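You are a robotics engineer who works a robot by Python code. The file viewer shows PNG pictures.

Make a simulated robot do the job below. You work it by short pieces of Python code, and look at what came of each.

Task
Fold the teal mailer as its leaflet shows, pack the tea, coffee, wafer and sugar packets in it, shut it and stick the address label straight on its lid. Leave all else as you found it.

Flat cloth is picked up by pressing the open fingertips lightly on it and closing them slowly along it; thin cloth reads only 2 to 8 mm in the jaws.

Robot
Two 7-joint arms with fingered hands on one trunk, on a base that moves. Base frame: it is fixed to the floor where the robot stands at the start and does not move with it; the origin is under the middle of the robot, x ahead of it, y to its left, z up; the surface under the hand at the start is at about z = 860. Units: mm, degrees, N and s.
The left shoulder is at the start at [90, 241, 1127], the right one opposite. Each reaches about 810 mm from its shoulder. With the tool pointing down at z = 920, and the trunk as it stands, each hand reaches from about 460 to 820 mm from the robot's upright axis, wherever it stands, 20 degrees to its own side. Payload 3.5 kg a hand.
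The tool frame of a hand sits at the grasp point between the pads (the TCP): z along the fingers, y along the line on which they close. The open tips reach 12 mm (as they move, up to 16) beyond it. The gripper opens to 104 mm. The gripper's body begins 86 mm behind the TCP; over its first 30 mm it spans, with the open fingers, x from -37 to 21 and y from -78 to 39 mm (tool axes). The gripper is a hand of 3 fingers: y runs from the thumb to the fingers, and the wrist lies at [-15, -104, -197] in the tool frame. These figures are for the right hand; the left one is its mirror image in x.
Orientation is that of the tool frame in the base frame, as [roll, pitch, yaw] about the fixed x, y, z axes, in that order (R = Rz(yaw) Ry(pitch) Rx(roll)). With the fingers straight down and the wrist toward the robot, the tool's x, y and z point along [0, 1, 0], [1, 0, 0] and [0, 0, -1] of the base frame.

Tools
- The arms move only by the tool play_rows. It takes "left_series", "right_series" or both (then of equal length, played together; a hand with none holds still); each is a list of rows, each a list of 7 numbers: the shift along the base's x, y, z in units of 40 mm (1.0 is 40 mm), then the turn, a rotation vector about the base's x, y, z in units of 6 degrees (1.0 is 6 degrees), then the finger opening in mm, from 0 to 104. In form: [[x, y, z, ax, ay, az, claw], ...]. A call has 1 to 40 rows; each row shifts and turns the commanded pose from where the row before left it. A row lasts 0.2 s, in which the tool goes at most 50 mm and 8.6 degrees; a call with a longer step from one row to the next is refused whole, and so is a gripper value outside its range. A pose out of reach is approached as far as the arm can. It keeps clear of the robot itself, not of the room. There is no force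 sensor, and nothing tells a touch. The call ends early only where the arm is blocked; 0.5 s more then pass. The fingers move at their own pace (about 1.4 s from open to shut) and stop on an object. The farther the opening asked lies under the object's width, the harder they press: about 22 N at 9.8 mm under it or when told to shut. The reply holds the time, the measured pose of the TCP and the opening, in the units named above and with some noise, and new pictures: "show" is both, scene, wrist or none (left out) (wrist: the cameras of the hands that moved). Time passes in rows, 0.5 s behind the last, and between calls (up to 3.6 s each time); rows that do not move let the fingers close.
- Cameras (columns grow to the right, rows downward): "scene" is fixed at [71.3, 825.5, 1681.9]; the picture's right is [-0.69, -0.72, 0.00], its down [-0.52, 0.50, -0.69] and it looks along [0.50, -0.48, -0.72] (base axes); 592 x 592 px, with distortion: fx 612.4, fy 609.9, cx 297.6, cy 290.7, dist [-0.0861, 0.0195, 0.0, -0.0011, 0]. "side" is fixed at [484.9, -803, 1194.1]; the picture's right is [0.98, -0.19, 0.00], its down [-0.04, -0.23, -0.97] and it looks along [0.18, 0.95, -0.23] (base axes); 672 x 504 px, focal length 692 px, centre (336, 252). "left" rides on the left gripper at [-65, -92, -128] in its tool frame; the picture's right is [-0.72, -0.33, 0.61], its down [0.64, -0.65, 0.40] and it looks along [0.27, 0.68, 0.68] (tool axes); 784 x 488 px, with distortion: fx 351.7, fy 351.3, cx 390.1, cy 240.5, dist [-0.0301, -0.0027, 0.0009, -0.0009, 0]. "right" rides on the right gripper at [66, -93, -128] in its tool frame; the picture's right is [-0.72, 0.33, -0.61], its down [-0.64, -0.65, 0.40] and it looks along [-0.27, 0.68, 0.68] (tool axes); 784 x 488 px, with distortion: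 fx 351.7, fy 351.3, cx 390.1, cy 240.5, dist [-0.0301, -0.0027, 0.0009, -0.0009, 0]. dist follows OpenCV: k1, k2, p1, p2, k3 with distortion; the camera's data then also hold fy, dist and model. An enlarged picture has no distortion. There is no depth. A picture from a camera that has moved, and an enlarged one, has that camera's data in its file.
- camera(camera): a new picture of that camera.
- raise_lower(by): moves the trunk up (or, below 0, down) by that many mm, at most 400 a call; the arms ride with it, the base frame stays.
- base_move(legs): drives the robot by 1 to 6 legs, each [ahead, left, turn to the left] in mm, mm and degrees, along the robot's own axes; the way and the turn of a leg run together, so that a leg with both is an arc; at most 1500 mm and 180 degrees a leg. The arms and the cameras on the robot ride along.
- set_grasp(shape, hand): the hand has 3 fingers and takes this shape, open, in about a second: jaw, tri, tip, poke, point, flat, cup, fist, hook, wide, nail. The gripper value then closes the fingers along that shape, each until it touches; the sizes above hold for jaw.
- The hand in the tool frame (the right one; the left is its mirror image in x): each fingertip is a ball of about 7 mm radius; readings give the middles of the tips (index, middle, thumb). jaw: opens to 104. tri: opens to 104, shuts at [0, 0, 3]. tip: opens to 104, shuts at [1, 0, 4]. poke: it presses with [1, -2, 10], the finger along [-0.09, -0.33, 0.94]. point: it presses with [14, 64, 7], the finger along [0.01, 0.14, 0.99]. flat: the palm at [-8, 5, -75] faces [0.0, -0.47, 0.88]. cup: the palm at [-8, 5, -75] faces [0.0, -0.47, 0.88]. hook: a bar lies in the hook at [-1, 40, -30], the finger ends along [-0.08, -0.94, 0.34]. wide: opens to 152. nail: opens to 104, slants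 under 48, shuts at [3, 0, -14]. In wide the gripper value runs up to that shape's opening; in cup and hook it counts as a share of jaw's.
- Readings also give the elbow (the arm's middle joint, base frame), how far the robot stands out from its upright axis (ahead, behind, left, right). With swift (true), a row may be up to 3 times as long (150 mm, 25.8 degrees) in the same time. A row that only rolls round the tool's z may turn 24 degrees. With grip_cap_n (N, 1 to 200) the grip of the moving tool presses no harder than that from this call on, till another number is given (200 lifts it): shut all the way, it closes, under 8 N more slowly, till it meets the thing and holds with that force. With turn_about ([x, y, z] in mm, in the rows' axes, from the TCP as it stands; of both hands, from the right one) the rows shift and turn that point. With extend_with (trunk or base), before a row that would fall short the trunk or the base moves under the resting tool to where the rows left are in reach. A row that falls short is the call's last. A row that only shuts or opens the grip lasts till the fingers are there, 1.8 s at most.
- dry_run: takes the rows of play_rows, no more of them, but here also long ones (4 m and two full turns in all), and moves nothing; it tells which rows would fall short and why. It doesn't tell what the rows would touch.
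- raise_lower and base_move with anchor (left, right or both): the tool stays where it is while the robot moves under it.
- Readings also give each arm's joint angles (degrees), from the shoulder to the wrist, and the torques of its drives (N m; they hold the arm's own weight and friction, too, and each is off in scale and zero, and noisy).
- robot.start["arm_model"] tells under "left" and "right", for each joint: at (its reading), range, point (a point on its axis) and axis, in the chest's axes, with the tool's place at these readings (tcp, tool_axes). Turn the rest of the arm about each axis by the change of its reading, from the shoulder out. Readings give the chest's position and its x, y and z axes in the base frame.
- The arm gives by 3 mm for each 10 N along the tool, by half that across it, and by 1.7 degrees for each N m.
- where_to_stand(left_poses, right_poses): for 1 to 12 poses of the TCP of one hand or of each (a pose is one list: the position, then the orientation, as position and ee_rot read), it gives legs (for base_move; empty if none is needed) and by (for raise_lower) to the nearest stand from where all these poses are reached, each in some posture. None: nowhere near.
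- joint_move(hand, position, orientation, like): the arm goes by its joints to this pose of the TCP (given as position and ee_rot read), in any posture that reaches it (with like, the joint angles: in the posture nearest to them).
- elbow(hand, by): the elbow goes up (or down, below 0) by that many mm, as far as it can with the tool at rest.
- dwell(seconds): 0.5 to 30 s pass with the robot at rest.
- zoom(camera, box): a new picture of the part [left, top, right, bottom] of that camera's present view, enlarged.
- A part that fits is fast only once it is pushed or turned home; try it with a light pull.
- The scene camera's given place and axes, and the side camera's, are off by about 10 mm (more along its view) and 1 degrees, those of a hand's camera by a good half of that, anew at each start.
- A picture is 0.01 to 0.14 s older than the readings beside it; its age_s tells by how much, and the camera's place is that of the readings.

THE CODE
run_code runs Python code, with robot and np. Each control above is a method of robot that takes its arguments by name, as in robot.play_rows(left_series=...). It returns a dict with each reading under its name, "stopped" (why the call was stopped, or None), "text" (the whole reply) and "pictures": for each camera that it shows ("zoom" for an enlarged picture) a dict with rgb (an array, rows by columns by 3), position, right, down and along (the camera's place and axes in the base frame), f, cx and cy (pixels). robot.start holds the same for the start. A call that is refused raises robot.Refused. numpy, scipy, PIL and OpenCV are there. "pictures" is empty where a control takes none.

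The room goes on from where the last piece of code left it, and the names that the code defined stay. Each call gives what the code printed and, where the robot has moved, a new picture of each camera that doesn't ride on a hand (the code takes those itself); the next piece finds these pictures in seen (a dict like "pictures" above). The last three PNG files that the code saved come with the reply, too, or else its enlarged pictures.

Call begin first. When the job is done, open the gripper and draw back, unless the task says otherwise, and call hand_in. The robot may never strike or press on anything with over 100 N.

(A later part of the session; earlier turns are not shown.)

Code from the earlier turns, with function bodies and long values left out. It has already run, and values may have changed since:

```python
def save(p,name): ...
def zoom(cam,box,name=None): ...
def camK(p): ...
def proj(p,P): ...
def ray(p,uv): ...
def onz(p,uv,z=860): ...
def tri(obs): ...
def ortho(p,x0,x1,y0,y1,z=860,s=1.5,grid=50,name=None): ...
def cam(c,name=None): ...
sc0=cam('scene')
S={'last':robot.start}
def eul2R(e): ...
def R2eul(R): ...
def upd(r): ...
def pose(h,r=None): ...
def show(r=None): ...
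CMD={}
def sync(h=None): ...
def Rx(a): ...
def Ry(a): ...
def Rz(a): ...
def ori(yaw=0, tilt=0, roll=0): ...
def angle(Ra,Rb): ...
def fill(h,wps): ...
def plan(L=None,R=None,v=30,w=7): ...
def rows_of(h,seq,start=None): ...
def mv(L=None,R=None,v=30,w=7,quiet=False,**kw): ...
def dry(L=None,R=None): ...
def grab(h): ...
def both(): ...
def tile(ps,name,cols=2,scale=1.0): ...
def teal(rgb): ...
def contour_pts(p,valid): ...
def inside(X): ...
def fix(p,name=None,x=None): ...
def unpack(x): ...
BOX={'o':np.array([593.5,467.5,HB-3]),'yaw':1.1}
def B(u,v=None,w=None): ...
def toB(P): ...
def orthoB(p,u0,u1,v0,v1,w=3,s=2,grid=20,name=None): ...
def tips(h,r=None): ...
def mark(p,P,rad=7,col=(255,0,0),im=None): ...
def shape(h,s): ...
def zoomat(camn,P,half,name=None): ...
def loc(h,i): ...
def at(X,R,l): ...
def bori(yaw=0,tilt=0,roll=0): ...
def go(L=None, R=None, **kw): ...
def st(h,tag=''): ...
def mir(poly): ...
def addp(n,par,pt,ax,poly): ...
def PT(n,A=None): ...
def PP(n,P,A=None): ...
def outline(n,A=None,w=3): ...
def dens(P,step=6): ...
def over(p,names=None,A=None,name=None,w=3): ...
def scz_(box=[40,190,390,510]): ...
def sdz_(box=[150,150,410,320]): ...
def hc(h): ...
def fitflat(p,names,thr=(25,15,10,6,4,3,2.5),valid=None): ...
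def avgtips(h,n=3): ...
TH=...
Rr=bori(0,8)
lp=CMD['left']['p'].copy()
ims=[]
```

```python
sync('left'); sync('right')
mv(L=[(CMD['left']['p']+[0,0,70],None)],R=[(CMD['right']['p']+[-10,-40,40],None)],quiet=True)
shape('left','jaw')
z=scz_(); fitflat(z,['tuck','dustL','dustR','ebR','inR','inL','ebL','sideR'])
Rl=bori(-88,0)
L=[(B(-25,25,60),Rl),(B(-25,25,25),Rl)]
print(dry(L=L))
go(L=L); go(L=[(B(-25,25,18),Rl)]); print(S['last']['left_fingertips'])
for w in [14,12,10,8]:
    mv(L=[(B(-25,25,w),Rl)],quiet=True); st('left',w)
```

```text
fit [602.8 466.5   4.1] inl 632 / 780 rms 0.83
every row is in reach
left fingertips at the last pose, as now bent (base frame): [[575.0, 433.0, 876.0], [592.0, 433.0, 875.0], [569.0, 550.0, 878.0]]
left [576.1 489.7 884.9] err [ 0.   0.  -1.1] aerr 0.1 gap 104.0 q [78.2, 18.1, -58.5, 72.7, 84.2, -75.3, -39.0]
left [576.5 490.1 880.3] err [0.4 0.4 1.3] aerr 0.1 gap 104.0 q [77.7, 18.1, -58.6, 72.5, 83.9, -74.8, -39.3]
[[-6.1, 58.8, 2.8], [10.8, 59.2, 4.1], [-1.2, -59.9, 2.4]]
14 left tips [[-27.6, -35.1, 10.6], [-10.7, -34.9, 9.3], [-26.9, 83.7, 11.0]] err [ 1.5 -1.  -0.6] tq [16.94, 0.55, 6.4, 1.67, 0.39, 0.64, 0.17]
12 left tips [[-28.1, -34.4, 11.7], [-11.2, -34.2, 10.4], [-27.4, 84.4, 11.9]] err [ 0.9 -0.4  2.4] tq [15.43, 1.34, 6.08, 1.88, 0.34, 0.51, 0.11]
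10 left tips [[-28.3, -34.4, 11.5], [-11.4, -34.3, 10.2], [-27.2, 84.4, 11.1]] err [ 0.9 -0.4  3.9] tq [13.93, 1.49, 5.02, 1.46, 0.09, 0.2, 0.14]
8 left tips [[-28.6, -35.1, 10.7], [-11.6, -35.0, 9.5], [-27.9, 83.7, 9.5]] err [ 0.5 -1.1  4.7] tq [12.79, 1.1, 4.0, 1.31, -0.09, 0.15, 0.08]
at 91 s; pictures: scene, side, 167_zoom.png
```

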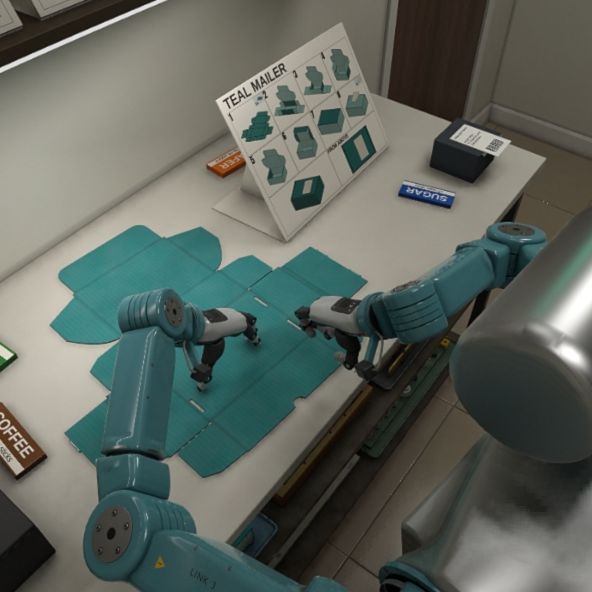

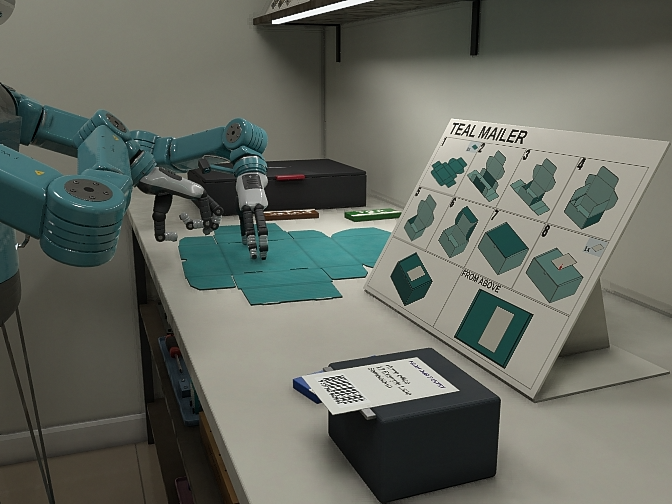

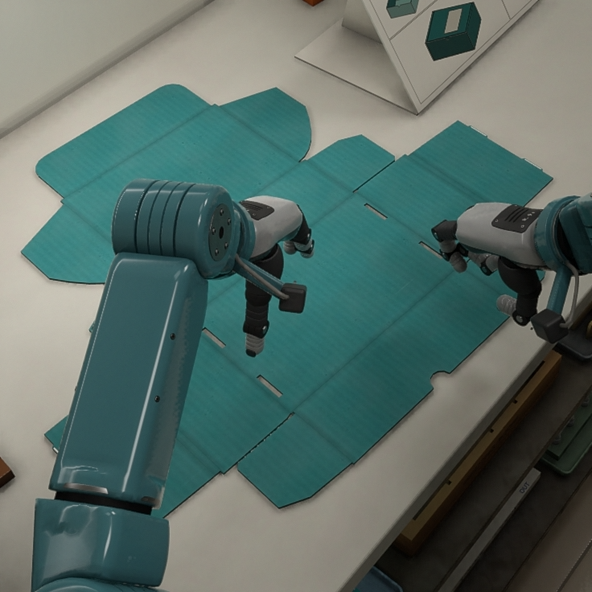

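```python
mv(L=[(B(-25,25,4),Rl)],quiet=True); st('left')
Rr=bori(0,8); v0=-72
go(R=[(at(B(-172,v0,40),Rr,TH),Rr),(at(B(-172,v0,14),Rr,TH),Rr)],quiet=True)
go(R=[(at(B(-170,v0,6),Rr,TH),Rr)],v=4,quiet=True); st('right')
mv(R=[(at(B(-160,v0,6),Rr,TH),Rr)],v=2,quiet=True); st('right')
ims=[zoomat('side',B(-130,v0,30),70)]
def arc(th,pre=3): 
    t=np.radians(th); return B(-76.5-(79-pre)*np.cos(t)-7,v0,1.5+(79-pre)*np.sin(t)+6)
for a,b in [(0,12),(12,30),(30,50)]:
    mv(R=[(at(arc(t),Rr,TH),Rr) for t in np.arange(a+2,b+.1,2)],quiet=True); st('right',b)
    ims.append(zoomat('side',B(-130,v0,30),70))
tile(ims,'a.png')
```

```text
left tips [[-28.2, -35.4, 11.2], [-11.6, -34.0, 10.3], [-25.8, 82.9, 10.4]] err [ 0.9 -1.3  8.6] tq [9.99, 1.06, 2.2, 0.02, -0.45, -0.18, 0.07]
 right tips [[-113.2, -72.3, 14.8], [-149.7, -82.3, 43.1], [-169.7, -72.3, 7.8]] err [ 0.5 -0.2  2.5] tq [7.94, 1.25, 3.31, 1.5, -0.36, 0.0, -0.06]
 right tips [[-104.5, -73.7, 13.7], [-140.9, -83.8, 42.1], [-162.3, -73.4, 6.6]] err [-0.7 -1.7  1.5] tq [9.13, 1.28, 3.89, 1.16, -1.12, 0.43, 0.15]
12 right tips [[-101.3, -74.1, 29.1], [-137.8, -84.2, 57.4], [-157.4, -74.6, 22.0]] err [ 0.3 -2.  -0.5] tq [8.61, 0.22, 3.66, 1.98, -0.59, 0.16, 0.09]
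30 right tips [[-93.4, -73.0, 51.5], [-129.9, -83.0, 79.8], [-149.5, -73.5, 44.3]] err [-0.4 -0.9 -0.3] tq [9.13, -0.24, 3.77, 1.65, -0.52, 0.14, 0.05]
50 right tips [[-76.2, -72.8, 71.2], [-112.7, -82.8, 99.5], [-132.3, -73.3, 64.1]] err [-0.2 -0.7 -0.8] tq [9.5, -0.04, 3.9, 1.68, -0.55, 0.18, 0.08]
at 107 s; pictures: scene, side, a.png
```

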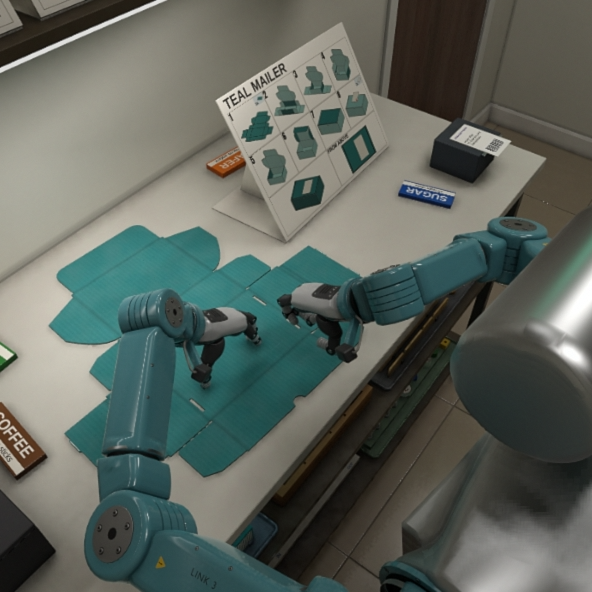

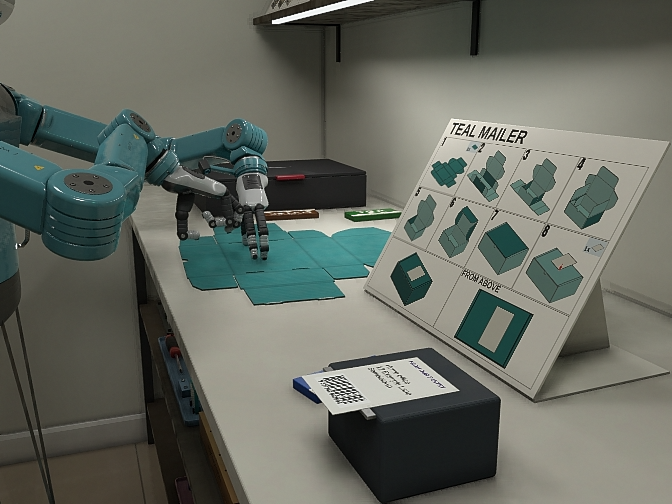

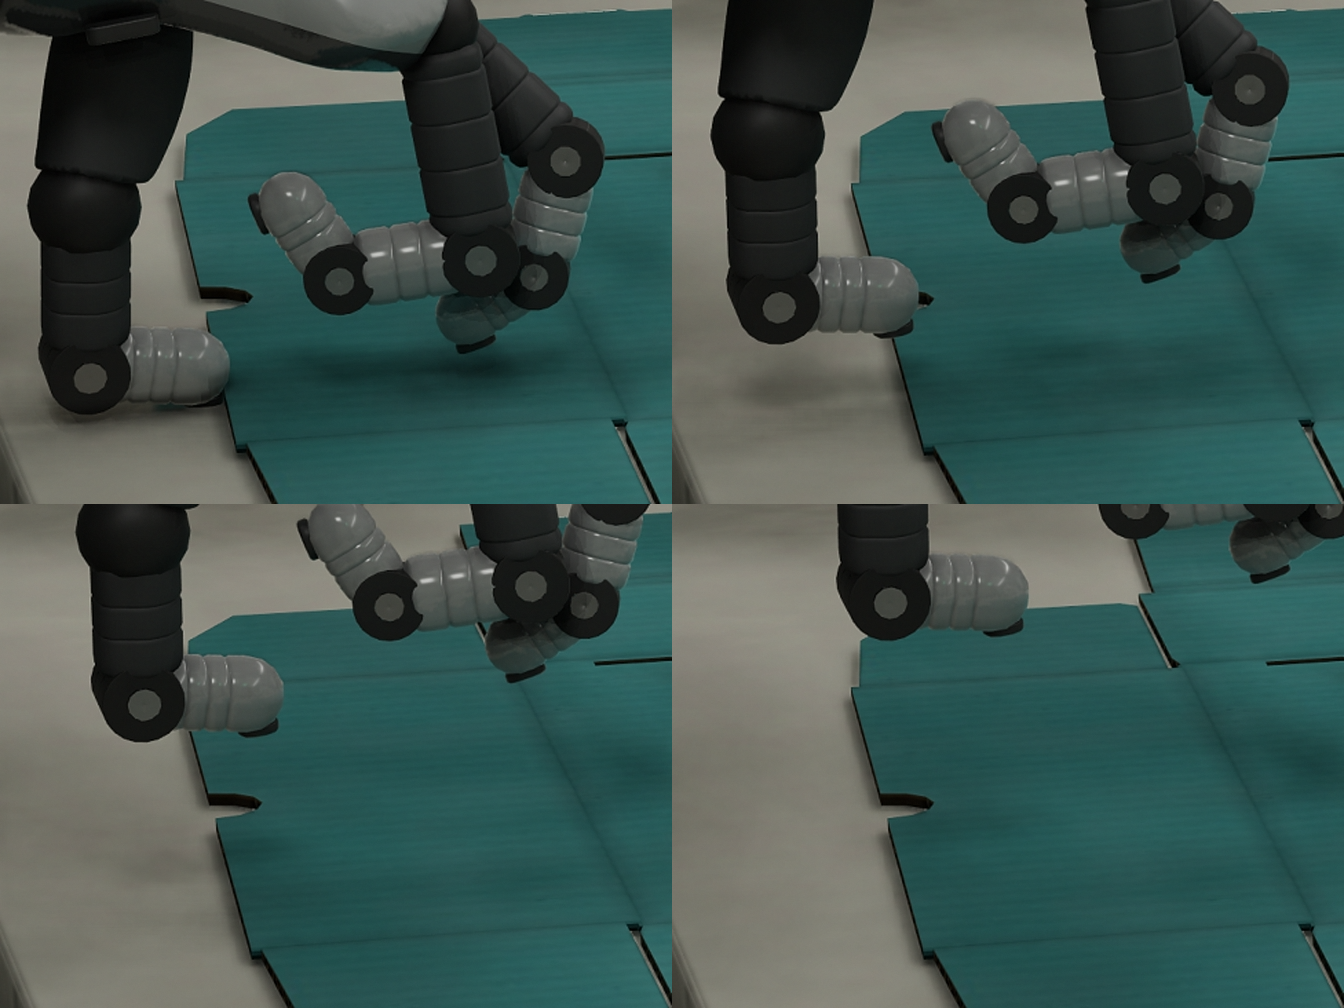

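```python
z=scz_(); fitflat(z,['tuck','dustL','dustR','ebR','inR','inL','ebL','sideR'])
def arc2(th,tl,pre):
    t=np.radians(th); ps=np.radians(-35+(tl-6))
    X=B(-76.5-(79-pre)*np.cos(t)-7.5*np.cos(ps),v0,3+(79-pre)*np.sin(t)-7.5*np.sin(ps))
    R_=bori(0,tl); return (at(X,R_,TH),R_)
path=[arc2(th,tl,5) for th,tl in [(0,6),(1.5,10),(3,14),(5,18),(7,22),(9,26),(11,30),(14,32),(17,32),(20,32)]]
Rr=bori(0,6)
go(R=[(at(B(-175,v0,60),Rr,TH),Rr),(at(B(-172,v0,14),Rr,TH),Rr)],quiet=True)
print(dry(R=[path[0],path[4],path[-1]]))
```

```text
fit [604.6 466.1   4.6] inl 688 / 780 rms 0.87
every row is in reach
right fingertips at the last pose, as now bent (base frame): [[506.0, 384.0, 920.0], [462.0, 371.0, 931.0], [458.0, 380.0, 891.0]]
at 112 s; pictures: scene, side, 188_zoom.png
```

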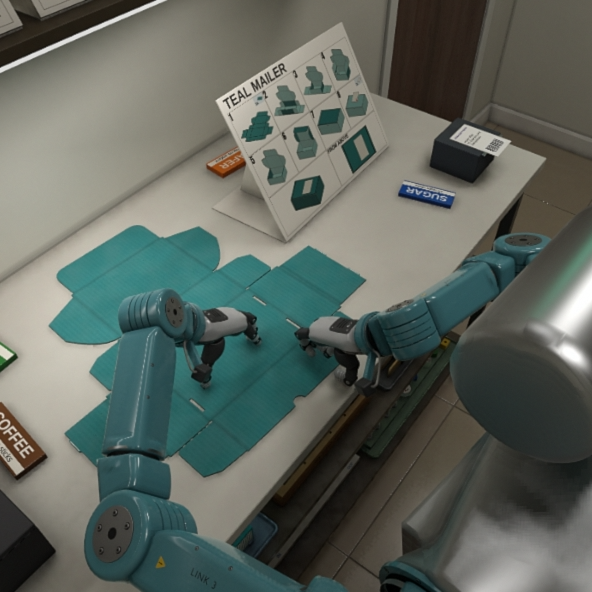

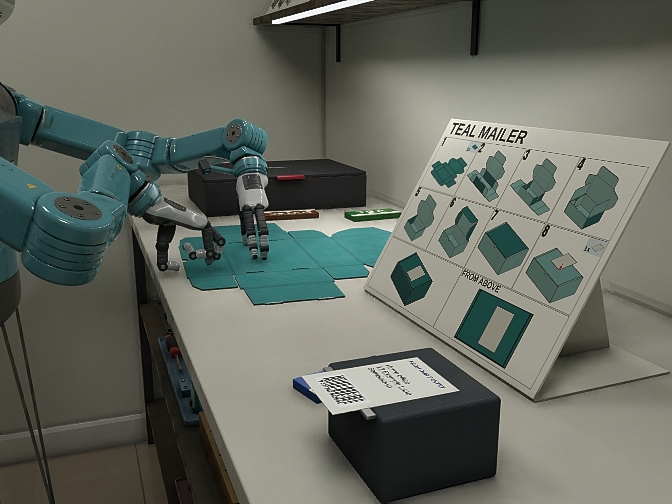

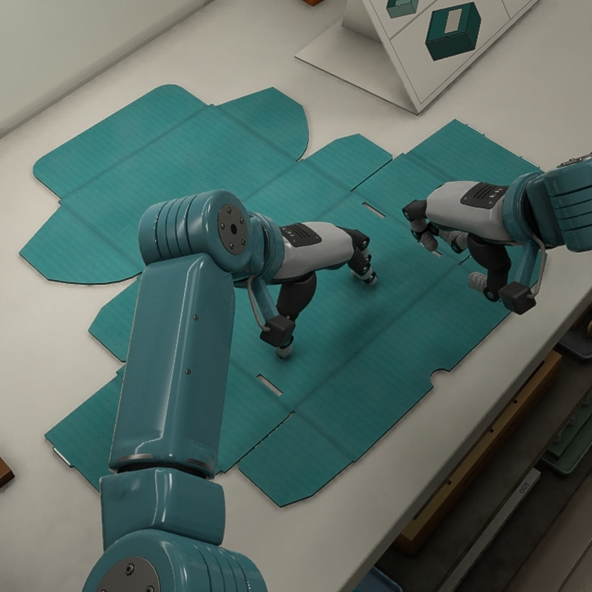

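```python
go(R=[(at(B(-168,v0,6),Rr,TH),Rr)],v=4,quiet=True); st('right')
mv(R=[(at(B(-157,v0,6),Rr,TH),Rr)]+path[:5],v=3,quiet=True); st('right')
ims=[zoomat('side',B(-130,v0,30),70)]
mv(R=path[5:],v=4,quiet=True); st('right')
ims.append(zoomat('side',B(-130,v0,30),70))
tile(ims,'a.png')
```

```text
right tips [[-112.1, -71.4, 12.4], [-147.5, -81.4, 42.0], [-168.3, -71.9, 7.3]] err [-0.6  0.6  2.1] tq [7.65, 0.05, 2.88, 1.5, -0.37, 0.19, 0.16]
 right tips [[-104.7, -70.1, 35.6], [-146.9, -79.9, 54.4], [-157.2, -70.7, 15.3]] err [-1.   2.   1.5] tq [9.41, 0.6, 4.39, 1.73, -1.36, 0.2, 0.09]
 right tips [[-103.8, -70.5, 58.1], [-148.7, -80.4, 69.2], [-152.9, -71.2, 27.7]] err [0.5 1.7 0. ] tq [8.33, 1.21, 3.53, 2.57, -0.73, 0.07, 0.07]
at 123 s; pictures: scene, side, a.png
```

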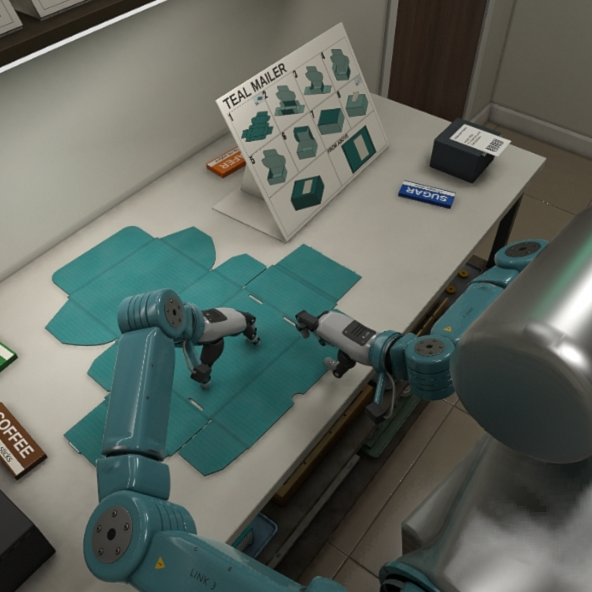

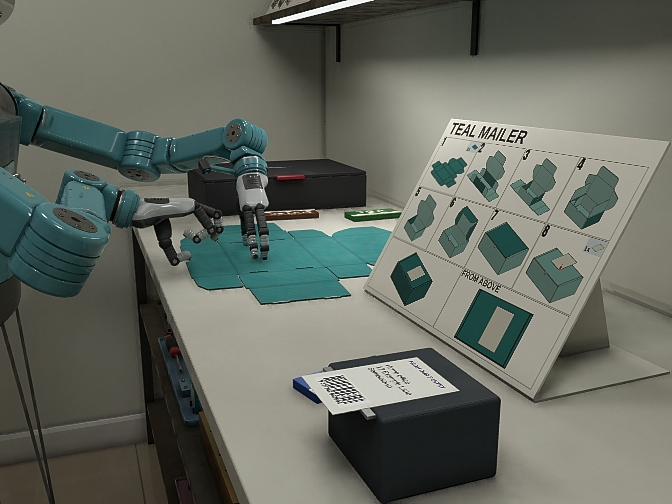

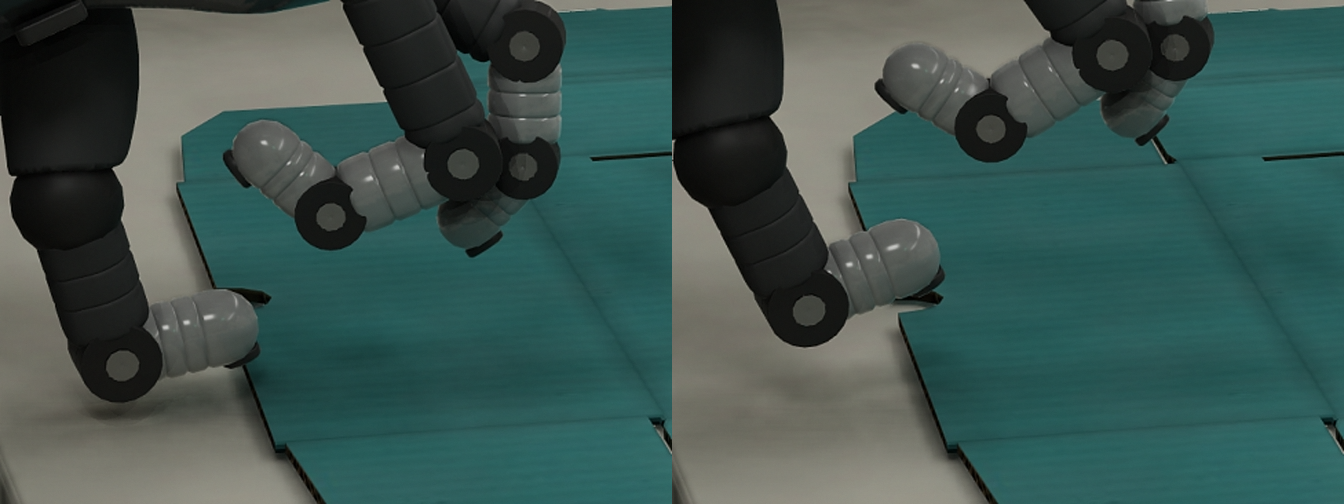

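```python
go(R=[([470,230,990],bori(10,10))],quiet=True)
z=scz_(); fitflat(z,['tuck','dustL','dustR','ebR','inL','ebL'])
s0=dict(sc0); s0['hand']='scene'
sN=dict(seen['scene']); sN['hand']='scene'
ortho(fix(sN),300,1200,-100,1100,z=861,s=1.1,grid=50,name='a.png')
p=fix(sN)
print(onz(p,[[187,592],[300,447],[372,360]],861))
```

```text
fit [609.3 467.1   5.9] inl 559 / 629 rms 0.80
[[342.6 754.4 861. ]
 [393.2 507.7 861. ]
 [426.6 310.2 861. ]]
at 129 s; pictures: scene, side, a.png
```

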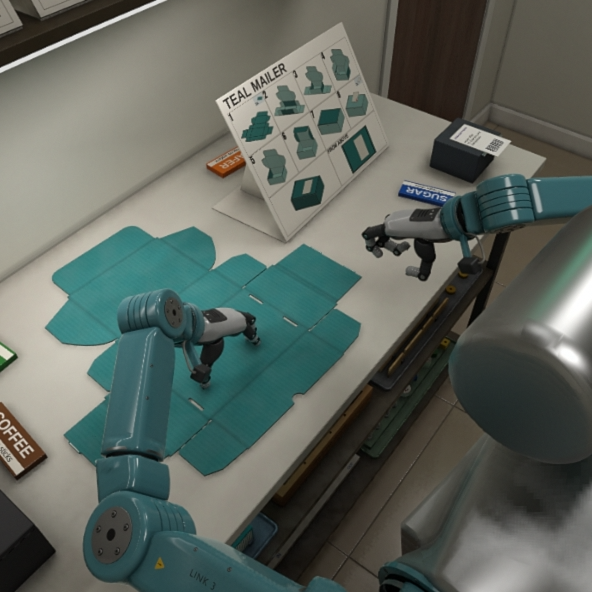

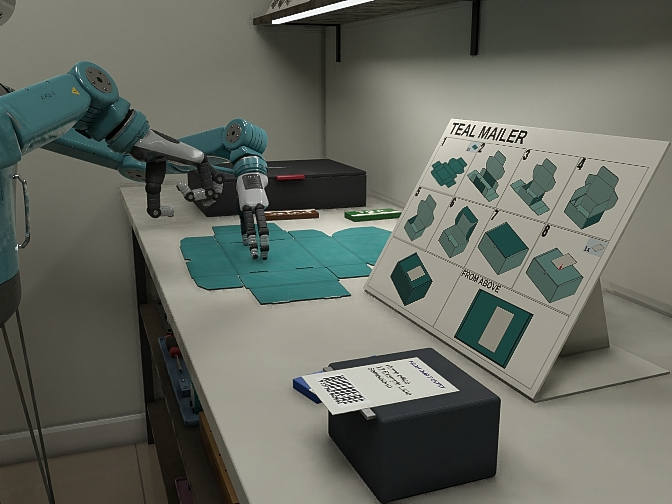

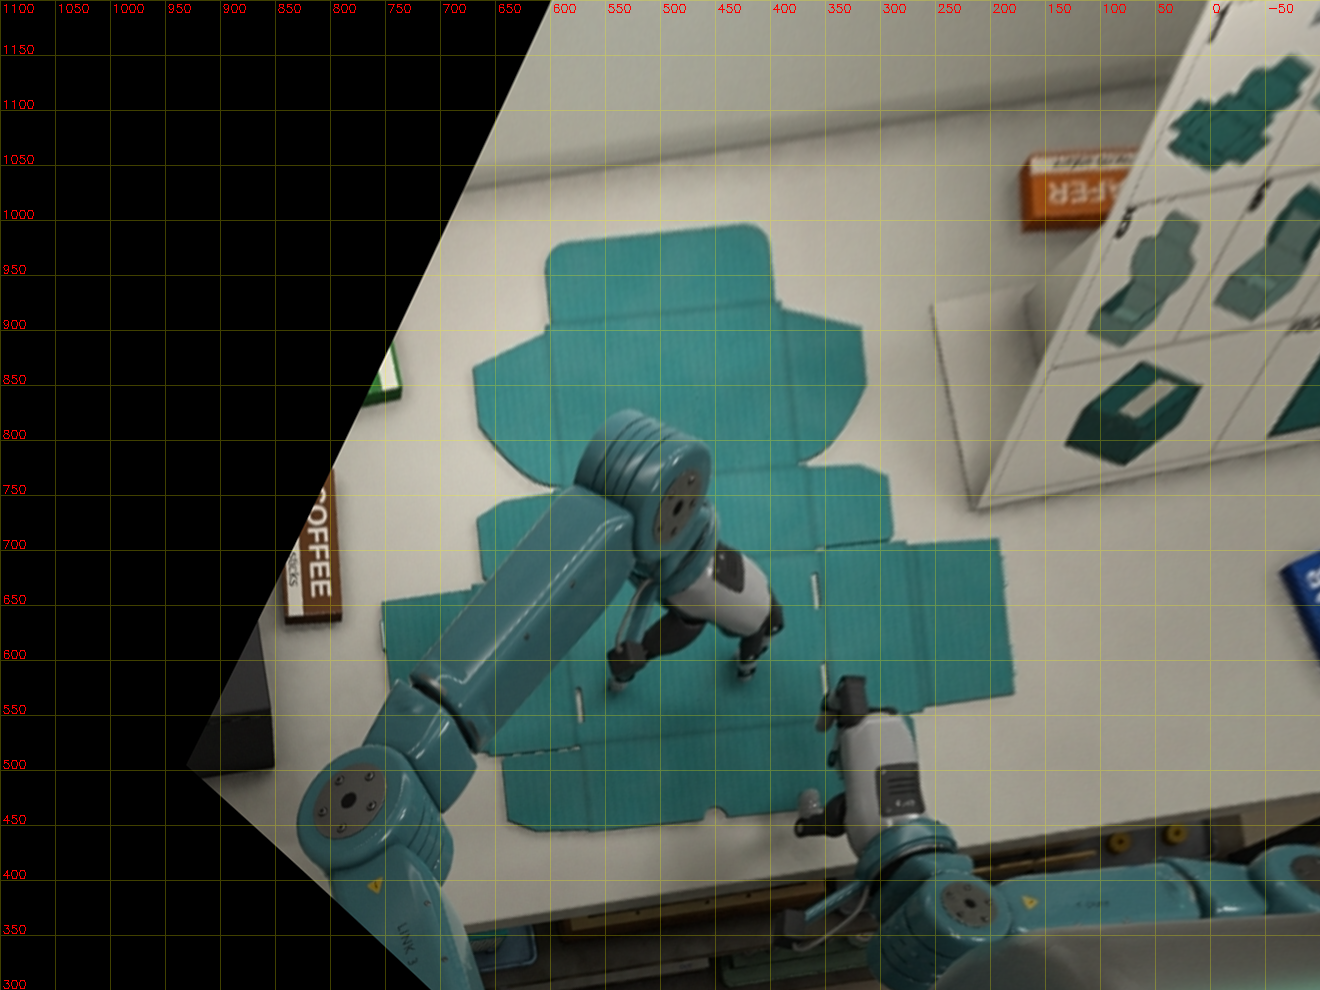

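```python
mv(L=[(CMD['left']['p']+[-40,0,0],None)],v=6); st('left')
BOX['o'][0]-=35
z=scz_(); fitflat(z,['tuck','dustL','dustR','ebR','inR','sideR','efR'],thr=(35,25,15,10,6,4,3)); over(z,name='a.png');
```

```text
left [538.8 486.8 873.5] err [ 2.7 -2.9  8.5] aerr 1.6 gap 91.9 q [74.0, 23.5, -59.8, 86.3, 81.9, -71.7, -31.5]
 left tips [[-73.6, -32.1, 10.9], [-56.5, -33.3, 9.1], [-70.2, 82.1, 10.1]] err [ 2.7 -2.9  8.5] tq [8.54, 2.14, 1.77, 1.03, 0.41, -1.57, 0.1]
fit [609.3 467.9   5.8] inl 637 / 637 rms 0.76
at 134 s; pictures: scene, side, a.png
```

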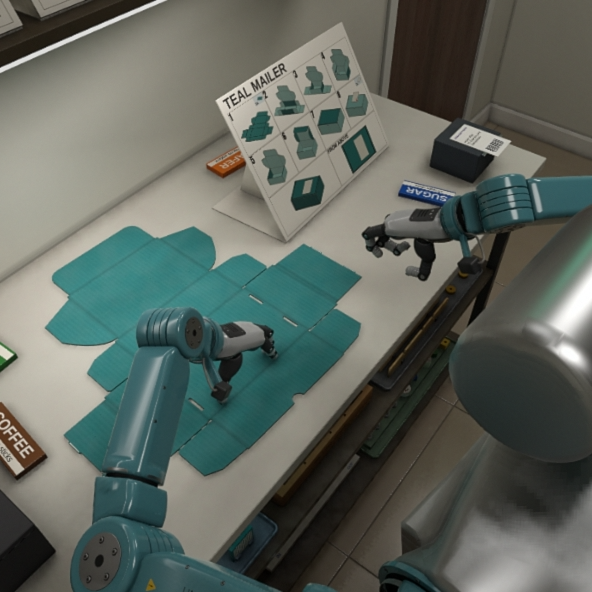

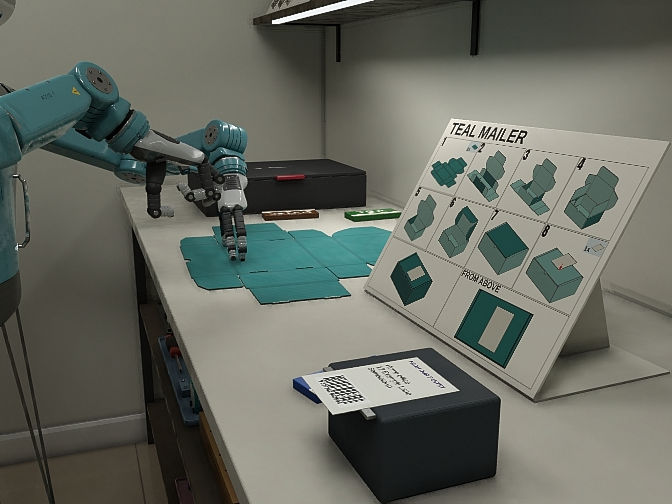

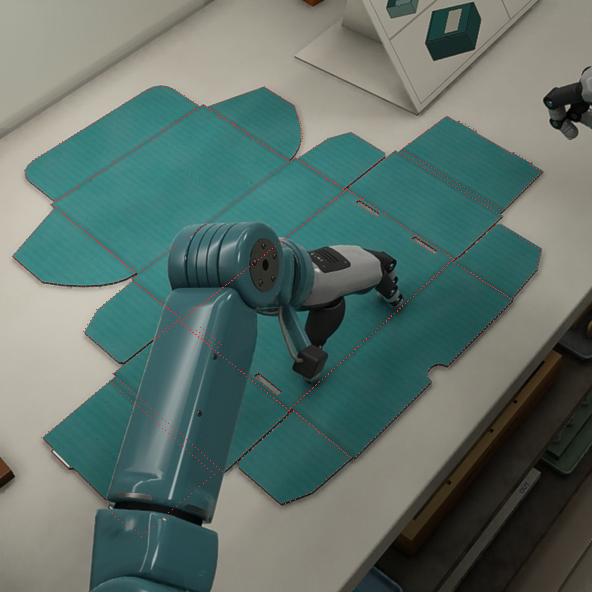

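```python
mv(L=[(CMD['left']['p']+[0,0,60],None)],quiet=True)
shape('left','wide'); print(S['last']['left_fingertips'],S['last']['left_finger_gap'])
Rl=bori(-90,0)
go(L=[(B(-20,15,40),Rl)])
zoomat('scene',B(-20,15,60),150,'a.png'); save(hc('right'),'b.png')
```

```text
[[-5.8, 80.4, -13.7], [10.9, 81.8, -11.7], [-0.4, -83.0, -14.1]] 151.6
left [588.6 480.3 902.3] err [ 0.7 -0.5  1.3] aerr 0.3 gap 151.7 q [81.0, 15.5, -58.0, 68.1, 84.9, -76.7, -40.1]
at 139 s; pictures: scene, side, a.png, b.png
```

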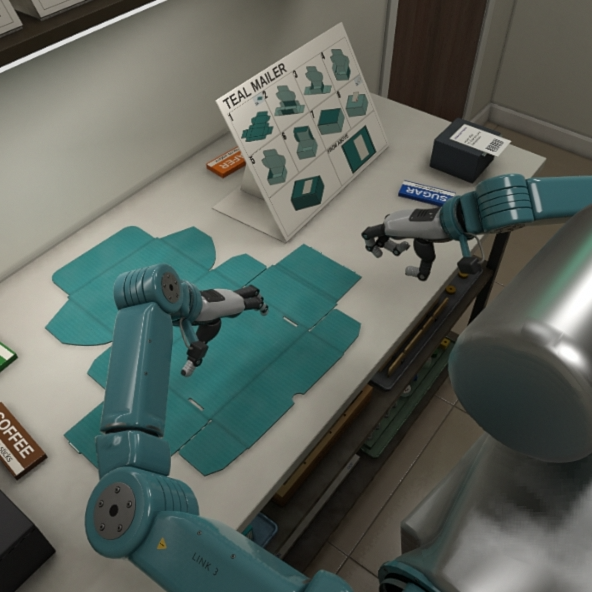

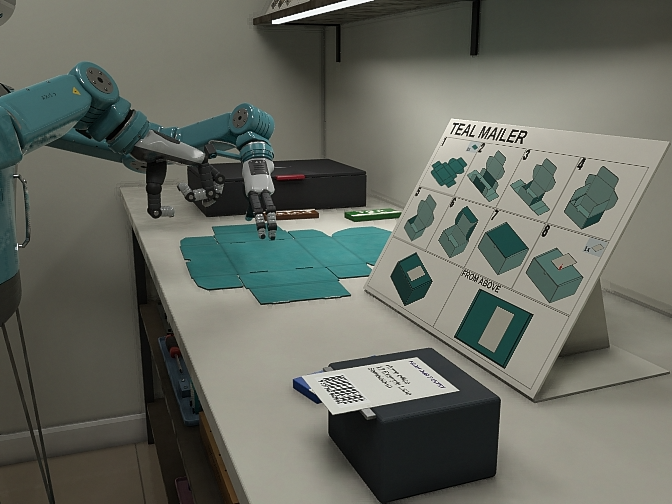

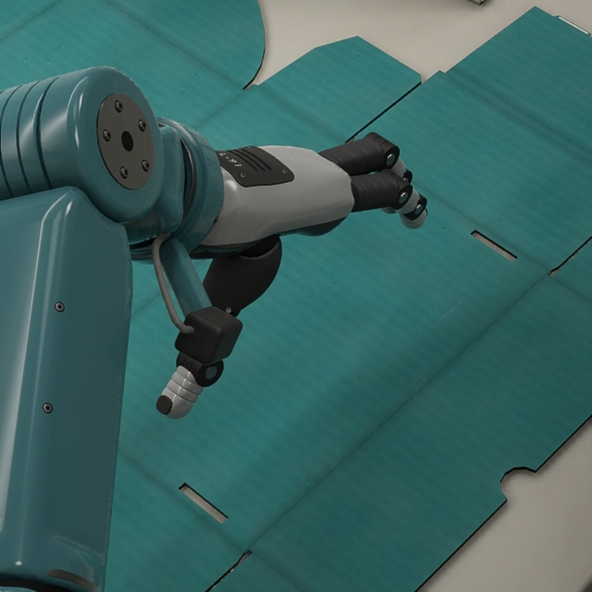

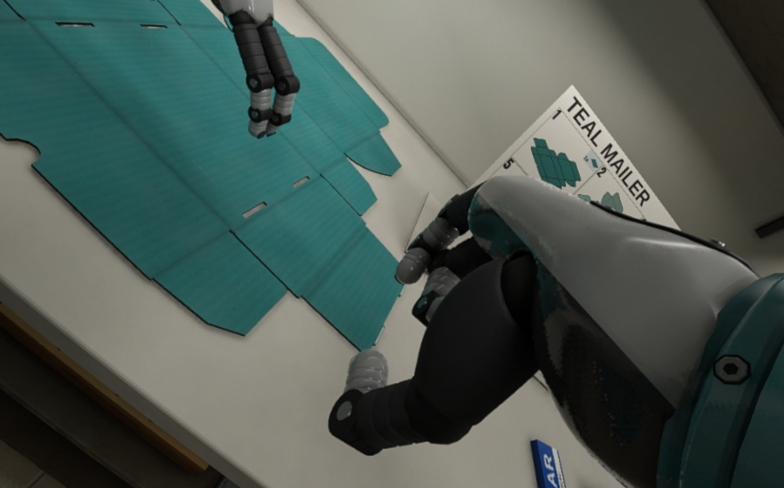

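```python
go(L=[(B(-20,15,4),Rl)],v=12,quiet=True); st('left')
mv(L=[(B(-20,15,-9),Rl)],v=4,quiet=True); st('left'); print(S['last']['left_fingertips'])
mv(L=[(CMD['left']['p']+[-30,0,0],None)],v=6); st('left')
BOX['o'][0]-=20
z=scz_(); fitflat(z,['tuck','dustL','dustR','ebR','inR','sideR','efR'],thr=(35,25,15,10,6,4,3)); over(z,name='a.png');
```

```text
left tips [[-27.1, -64.8, 17.2], [-10.7, -65.5, 15.3], [-20.5, 101.9, 16.6]] err [-1.2  2.4 -1.8] tq [16.65, 1.41, 6.5, 2.19, 0.4, 0.64, 0.18]
 left tips [[-26.5, -66.0, 9.2], [-9.2, -67.8, 8.1], [-20.6, 100.8, 7.2]] err [-0.7  1.2  2.5] tq [13.24, 1.1, 4.22, 1.44, -0.04, 0.27, 0.1]
[[-5.5, 82.4, -15.0], [11.8, 84.1, -13.8], [-0.3, -84.4, -14.4]]
left [559.7 480.1 854.7] err [ 1.8 -0.7  2.7] aerr 0.7 gap 151.7 q [74.6, 19.5, -60.6, 77.4, 82.2, -71.2, -37.2]
 left tips [[-53.7, -65.1, 9.4], [-36.4, -66.8, 8.3], [-47.1, 101.1, 8.8]] err [ 1.8 -0.7  2.7] tq [12.75, 1.24, 3.16, 0.76, 0.23, -0.82, 0.07]
fit [609.3 467.9   5.8] inl 637 / 637 rms 0.76
at 143 s; pictures: scene, side, a.png
```

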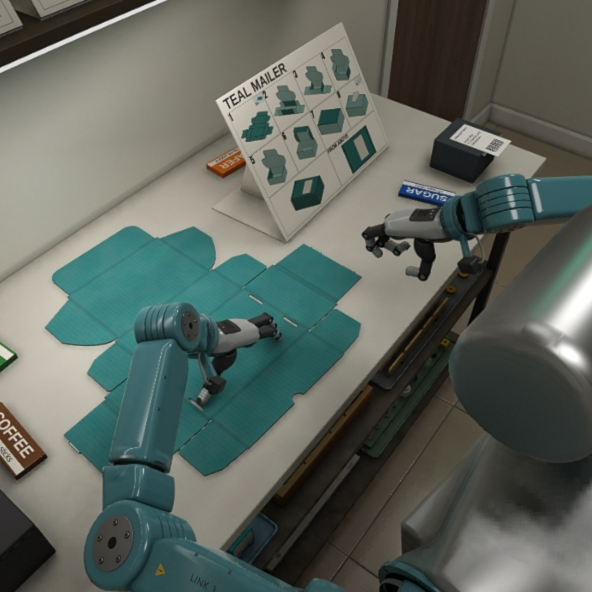

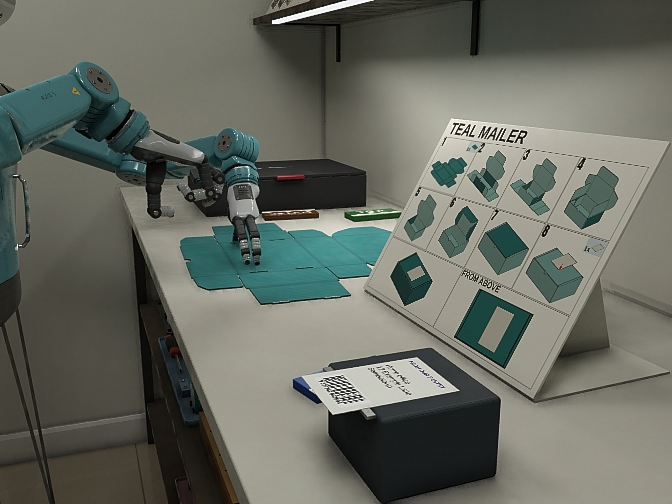

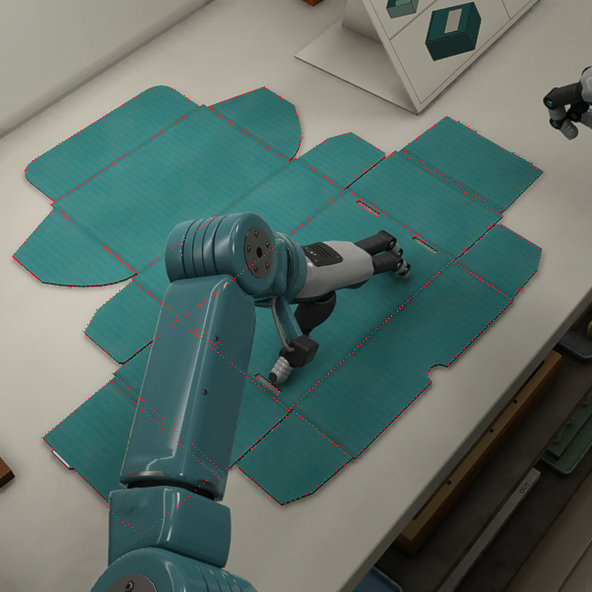

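```python
mv(L=[(CMD['left']['p']+[0,0,90],None)],quiet=True)
shape('left','poke'); shape('right','poke')
Rl=bori(-15,10); Rr=bori(10,10)
PK={'left':loc('left',0),'right':loc('right',0)}; print(PK)
L=[(at(B(95,208,100),Rl,PK['left']),Rl),(at(B(95,208,30),Rl,PK['left']),Rl)]
R=[(at(B(95,-208,100),Rr,PK['right']),Rr),(at(B(95,-208,30),Rr,PK['right']),Rr)]
print(dry(L,R)); go(L,R)
PK={'left':loc('left',0),'right':loc('right',0)}; print(PK)
st('left'); st('right')
zoomat('side',B(95,-208,60),130,'a.png');
```

```text
{'left': array([-1.7,  0.9,  2.8]), 'right': array([2.1, 5.2, 4. ])}
every row is in reach
left fingertips at the last pose, as now bent (base frame): [[682.0, 685.0, 890.0], [671.0, 698.0, 938.0], [670.0, 683.0, 933.0]]
right fingertips at the last pose, as now bent (base frame): [[724.0, 269.0, 891.0], [713.0, 254.0, 935.0], [712.0, 274.0, 933.0]]
left [680.7 687.3 896.2] err [-1.1  1.   2.6] aerr 0.4 gap 0.0 q [71.6, 39.9, -54.5, 87.7, 43.1, -62.3, 32.1]
right [719.1 265.6 895.9] err [-0.6 -1.3  1.9] aerr 0.3 gap 0.3 q [84.6, 33.0, -71.1, 71.1, 56.0, -50.5, 24.7]
{'left': array([-1.7,  0.9,  2.8]), 'right': array([2.9, 0.4, 2.4])}
 left tips [[94.0, 209.1, 32.6], [84.3, 223.3, 81.1], [81.8, 208.4, 75.1]] err [-1.1  1.   2.6] tq [15.09, 3.73, 7.42, 1.63, -0.32, 0.74, 0.24]
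 right tips [[89.2, -209.3, 32.6], [80.7, -223.4, 80.1], [77.8, -208.0, 74.2]] err [-0.6 -1.3  1.9] tq [12.4, 1.51, 4.03, 1.48, 0.04, 0.54, 0.05]
at 152 s; pictures: scene, side, a.png
```

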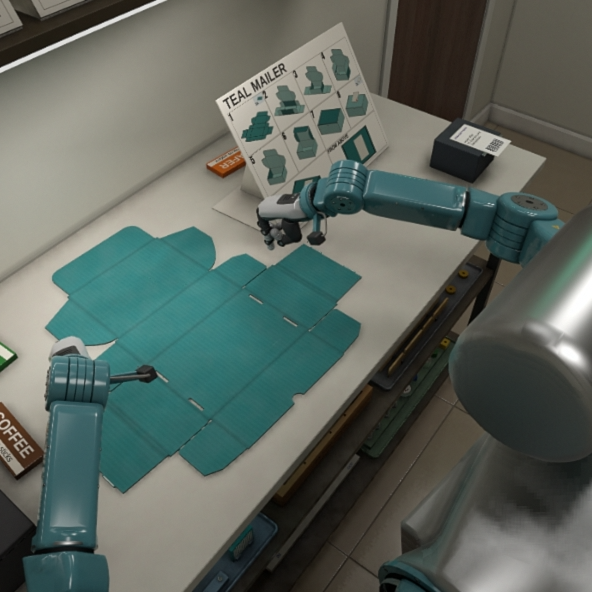

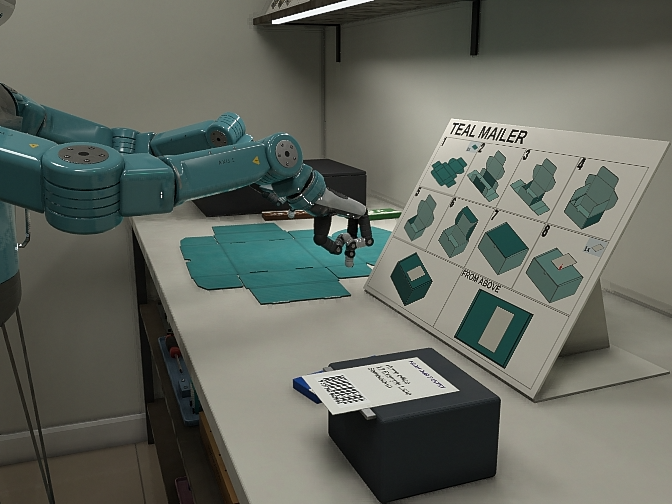

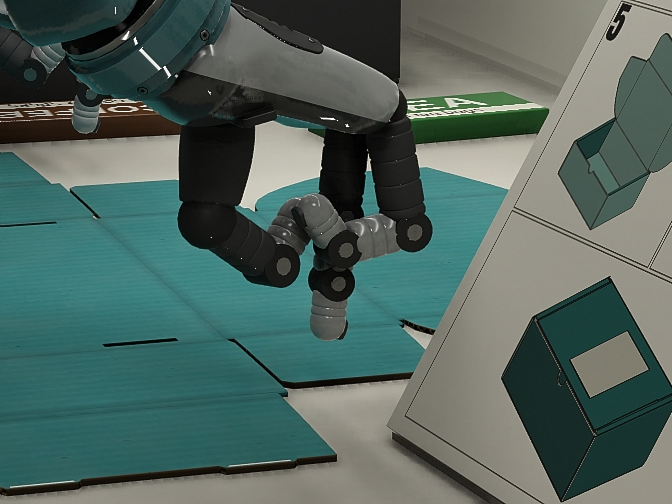

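```python
def LR(u,v,w): return dict(L=[(at(B(u,v,w),Rl,PK['left']),Rl)],R=[(at(B(u,-v,w),Rr,PK['right']),Rr)])
go(**LR(90,212,12),v=8,quiet=True)
go(**LR(90,212,6),v=4,quiet=True); st('left'); st('right')
mv(**LR(50,212,6),v=5,quiet=True); st('left'); st('right')
o0=BOX['o'].copy(); y0=BOX['yaw']
tgt=LR(-5,212,6)
BOX['o'][0]-=28
z=scz_(); fitflat(z,['tuck','dustL','dustR','front','efR','efL'],thr=(25,15,10,6,4,3)); over(z,name='a.png');
```

```text
left tips [[90.0, 213.5, 5.0], [81.1, 227.4, 54.0], [78.7, 212.5, 47.9]] err [ 1.1  1.5 -0.5] tq [12.92, 3.08, 5.86, 1.17, 0.07, 0.21, 0.11]
 right tips [[89.8, -212.5, 5.2], [80.1, -225.9, 53.5], [77.2, -210.5, 47.6]] err [-0.8  0.1  0.1] tq [11.62, 1.98, 3.57, 1.48, -0.03, 0.35, 0.05]
 left tips [[50.1, 212.6, 6.8], [40.3, 227.5, 54.6], [37.5, 212.4, 47.9]] err [0.1 1.5 0.1] tq [11.85, 3.76, 5.6, 1.19, 0.03, -0.01, 0.18]
 right tips [[49.1, -212.4, 5.9], [40.0, -225.9, 53.7], [37.1, -210.4, 47.8]] err [-0.8  0.1  0.3] tq [9.66, 1.98, 2.99, 1.4, 0.31, -0.04, -0.06]
fit [580.8 465.3   5.6] inl 599 / 599 rms 0.68
at 157 s; pictures: scene, side, a.png
```

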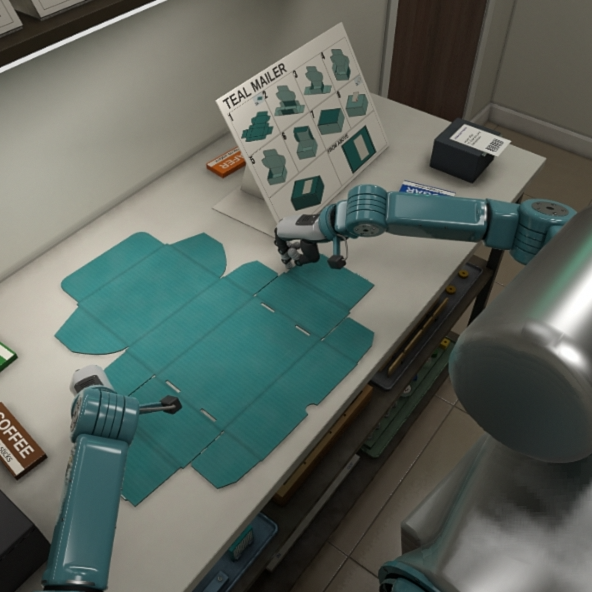

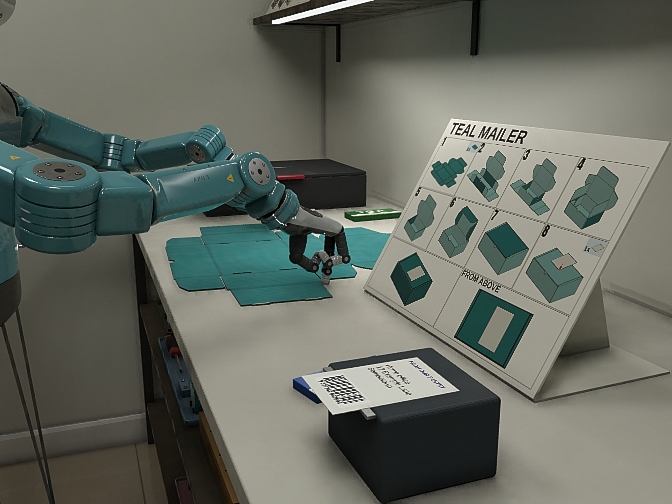

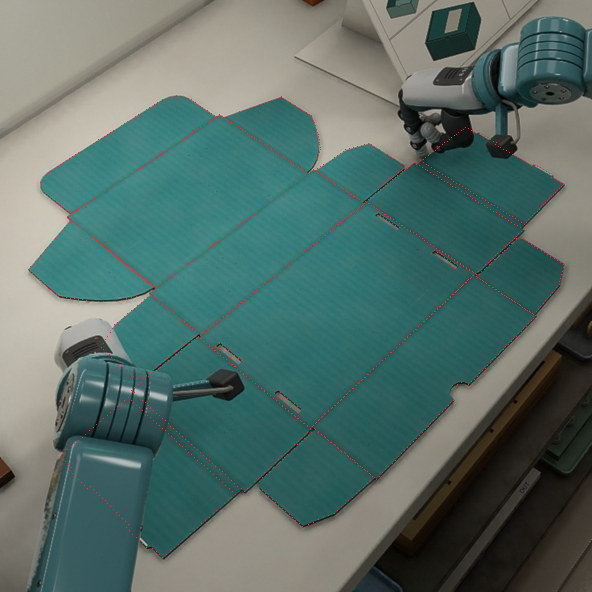

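```python
d=Rz(BOX['yaw'])@np.array([-60,0,0.])
mv(L=[(CMD['left']['p']+d,None)],R=[(CMD['right']['p']+d,None)],v=6,quiet=True)
BOX['o']+=d
mv(L=[(CMD['left']['p']+[8,0,0],None),(CMD['left']['p']+[8,0,100],None)],R=[(CMD['right']['p']+[8,0,0],None),(CMD['right']['p']+[8,0,100],None)],quiet=True)
def base(legs,**kw):
    r=upd(robot.base_move(legs=legs,**kw)); sync(); print('base',r['robot x, y, heading'],r['stopped']); return r
base([[-80,-60,5]])
z=scz_([40,200,400,560]); fitflat(z,['tuck','dustL','dustR','front','efR','efL','base'],thr=(15,10,6,4,3)); over(z,name='a.png');
show()
```

```text
base [-77.5, 400.2, 5.0] None
fit [522.5 458.4   6. ] inl 715 / 735 rms 0.68
left [485.0, 667.7, 968.9] [170.1, 0.0, 86.1] gap 0.0 poke q [72.5, 50.2, -50.0, 115.3, 46.5, -79.3, 44.4] elb [169.6, 880.3, 1042.1]
right [566.6, 245.4, 968.5] [169.6, 0.0, 110.6] gap 0.3 poke q [86.9, 48.8, -67.5, 102.0, 55.4, -64.3, 37.7] elb [265.3, -25.7, 1083.0]
t 162.2 base [-77.5, 400.2, 5.0] chest [-4.9, 405.0, 1130.5] stopped None
at 162 s; pictures: scene, side, a.png
```

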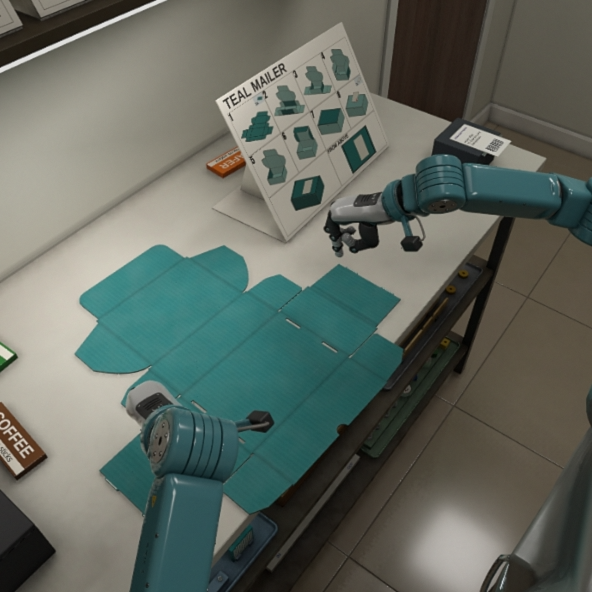

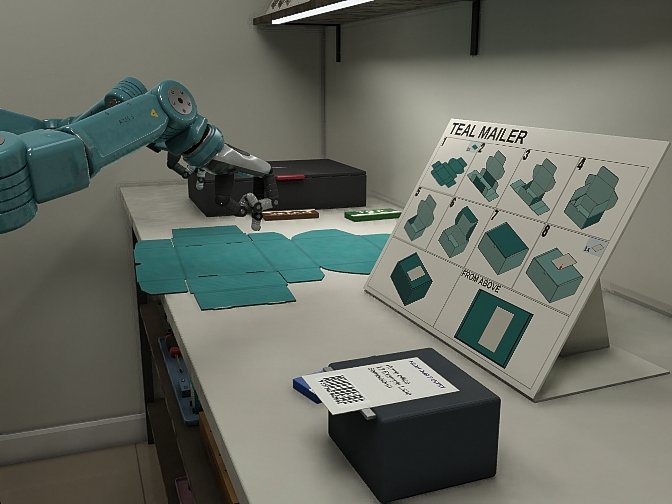

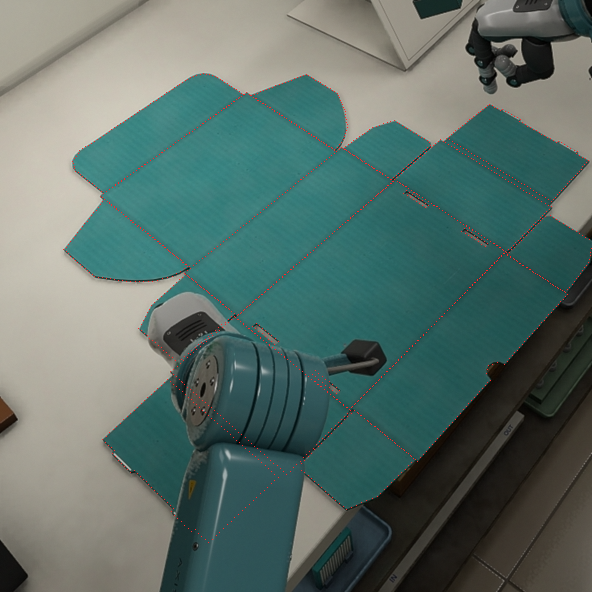

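```python
shape('left','wide'); shape('right','nail'); mv(R=[(None,None,42)],quiet=True)
Rl=bori(-90,0); Rr=bori(0,26); v0=-65
upd(robot.dwell(seconds=1)); TH=loc('right',2); print(S['last']['right_fingertips'])
L=[(B(10,60,90),Rl),(B(10,60,10),Rl)]
R=[(at(B(-185,v0,70),Rr,TH),Rr),(at(B(-180,v0,-5),Rr,TH),Rr)]
print(dry(L,R)); go(L,R)
go(L=[(B(10,60,-14),Rl)],R=[(at(B(-175,v0,-10),Rr,TH),Rr)],v=6,quiet=True); st('left'); st('right')
mv(R=[(at(B(-145,v0,-10),Rr,TH),Rr)],v=6,quiet=True); st('right')
zoomat('side',B(-120,v0,30),100,'a.png');
```

```text
[[0.6, 28.3, -13.0], [-9.4, -2.2, -46.3], [0.1, -28.6, -14.9]]
every row is in reach
left fingertips at the last pose, as now bent (base frame): [[530.0, 437.0, 885.0], [547.0, 438.0, 884.0], [519.0, 602.0, 886.0]]
right fingertips at the last pose, as now bent (base frame): [[402.0, 381.0, 878.0], [360.0, 366.0, 895.0], [350.0, 375.0, 855.0]]
left [527.7 520.7 870.8] err [ 1.5  1.6 -0.2] aerr 0.1 gap 151.6 q [80.5, 15.0, -55.8, 54.8, 87.9, -79.8, -58.1]
right [382.1 375.5 854.3] err [-0.1 -2.8 -0.8] aerr 0.5 gap 41.3 q [67.7, 27.4, -93.6, 133.3, -8.5, -105.0, 89.8]
 left tips [[5.6, -23.1, 10.9], [22.5, -24.3, 9.5], [10.2, 143.9, 8.3]] err [ 1.2 -0.2  8.2] tq [10.0, 0.16, 1.77, 0.85, -0.33, -0.01, 0.06]
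 right tips [[-121.3, -62.7, 12.1], [-164.6, -72.1, 30.4], [-173.4, -63.3, -10.9]] err [ 1.4  1.9 -1. ] tq [7.91, 0.4, 3.25, 2.54, -0.79, 0.04, 0.1]
 right tips [[-92.2, -64.9, 13.9], [-135.5, -74.4, 32.2], [-144.3, -65.6, -9.1]] err [ 0.8 -0.4  0.8] tq [8.03, 0.47, 3.42, 2.61, -0.88, 0.06, 0.15]
at 174 s; pictures: scene, side, a.png
```

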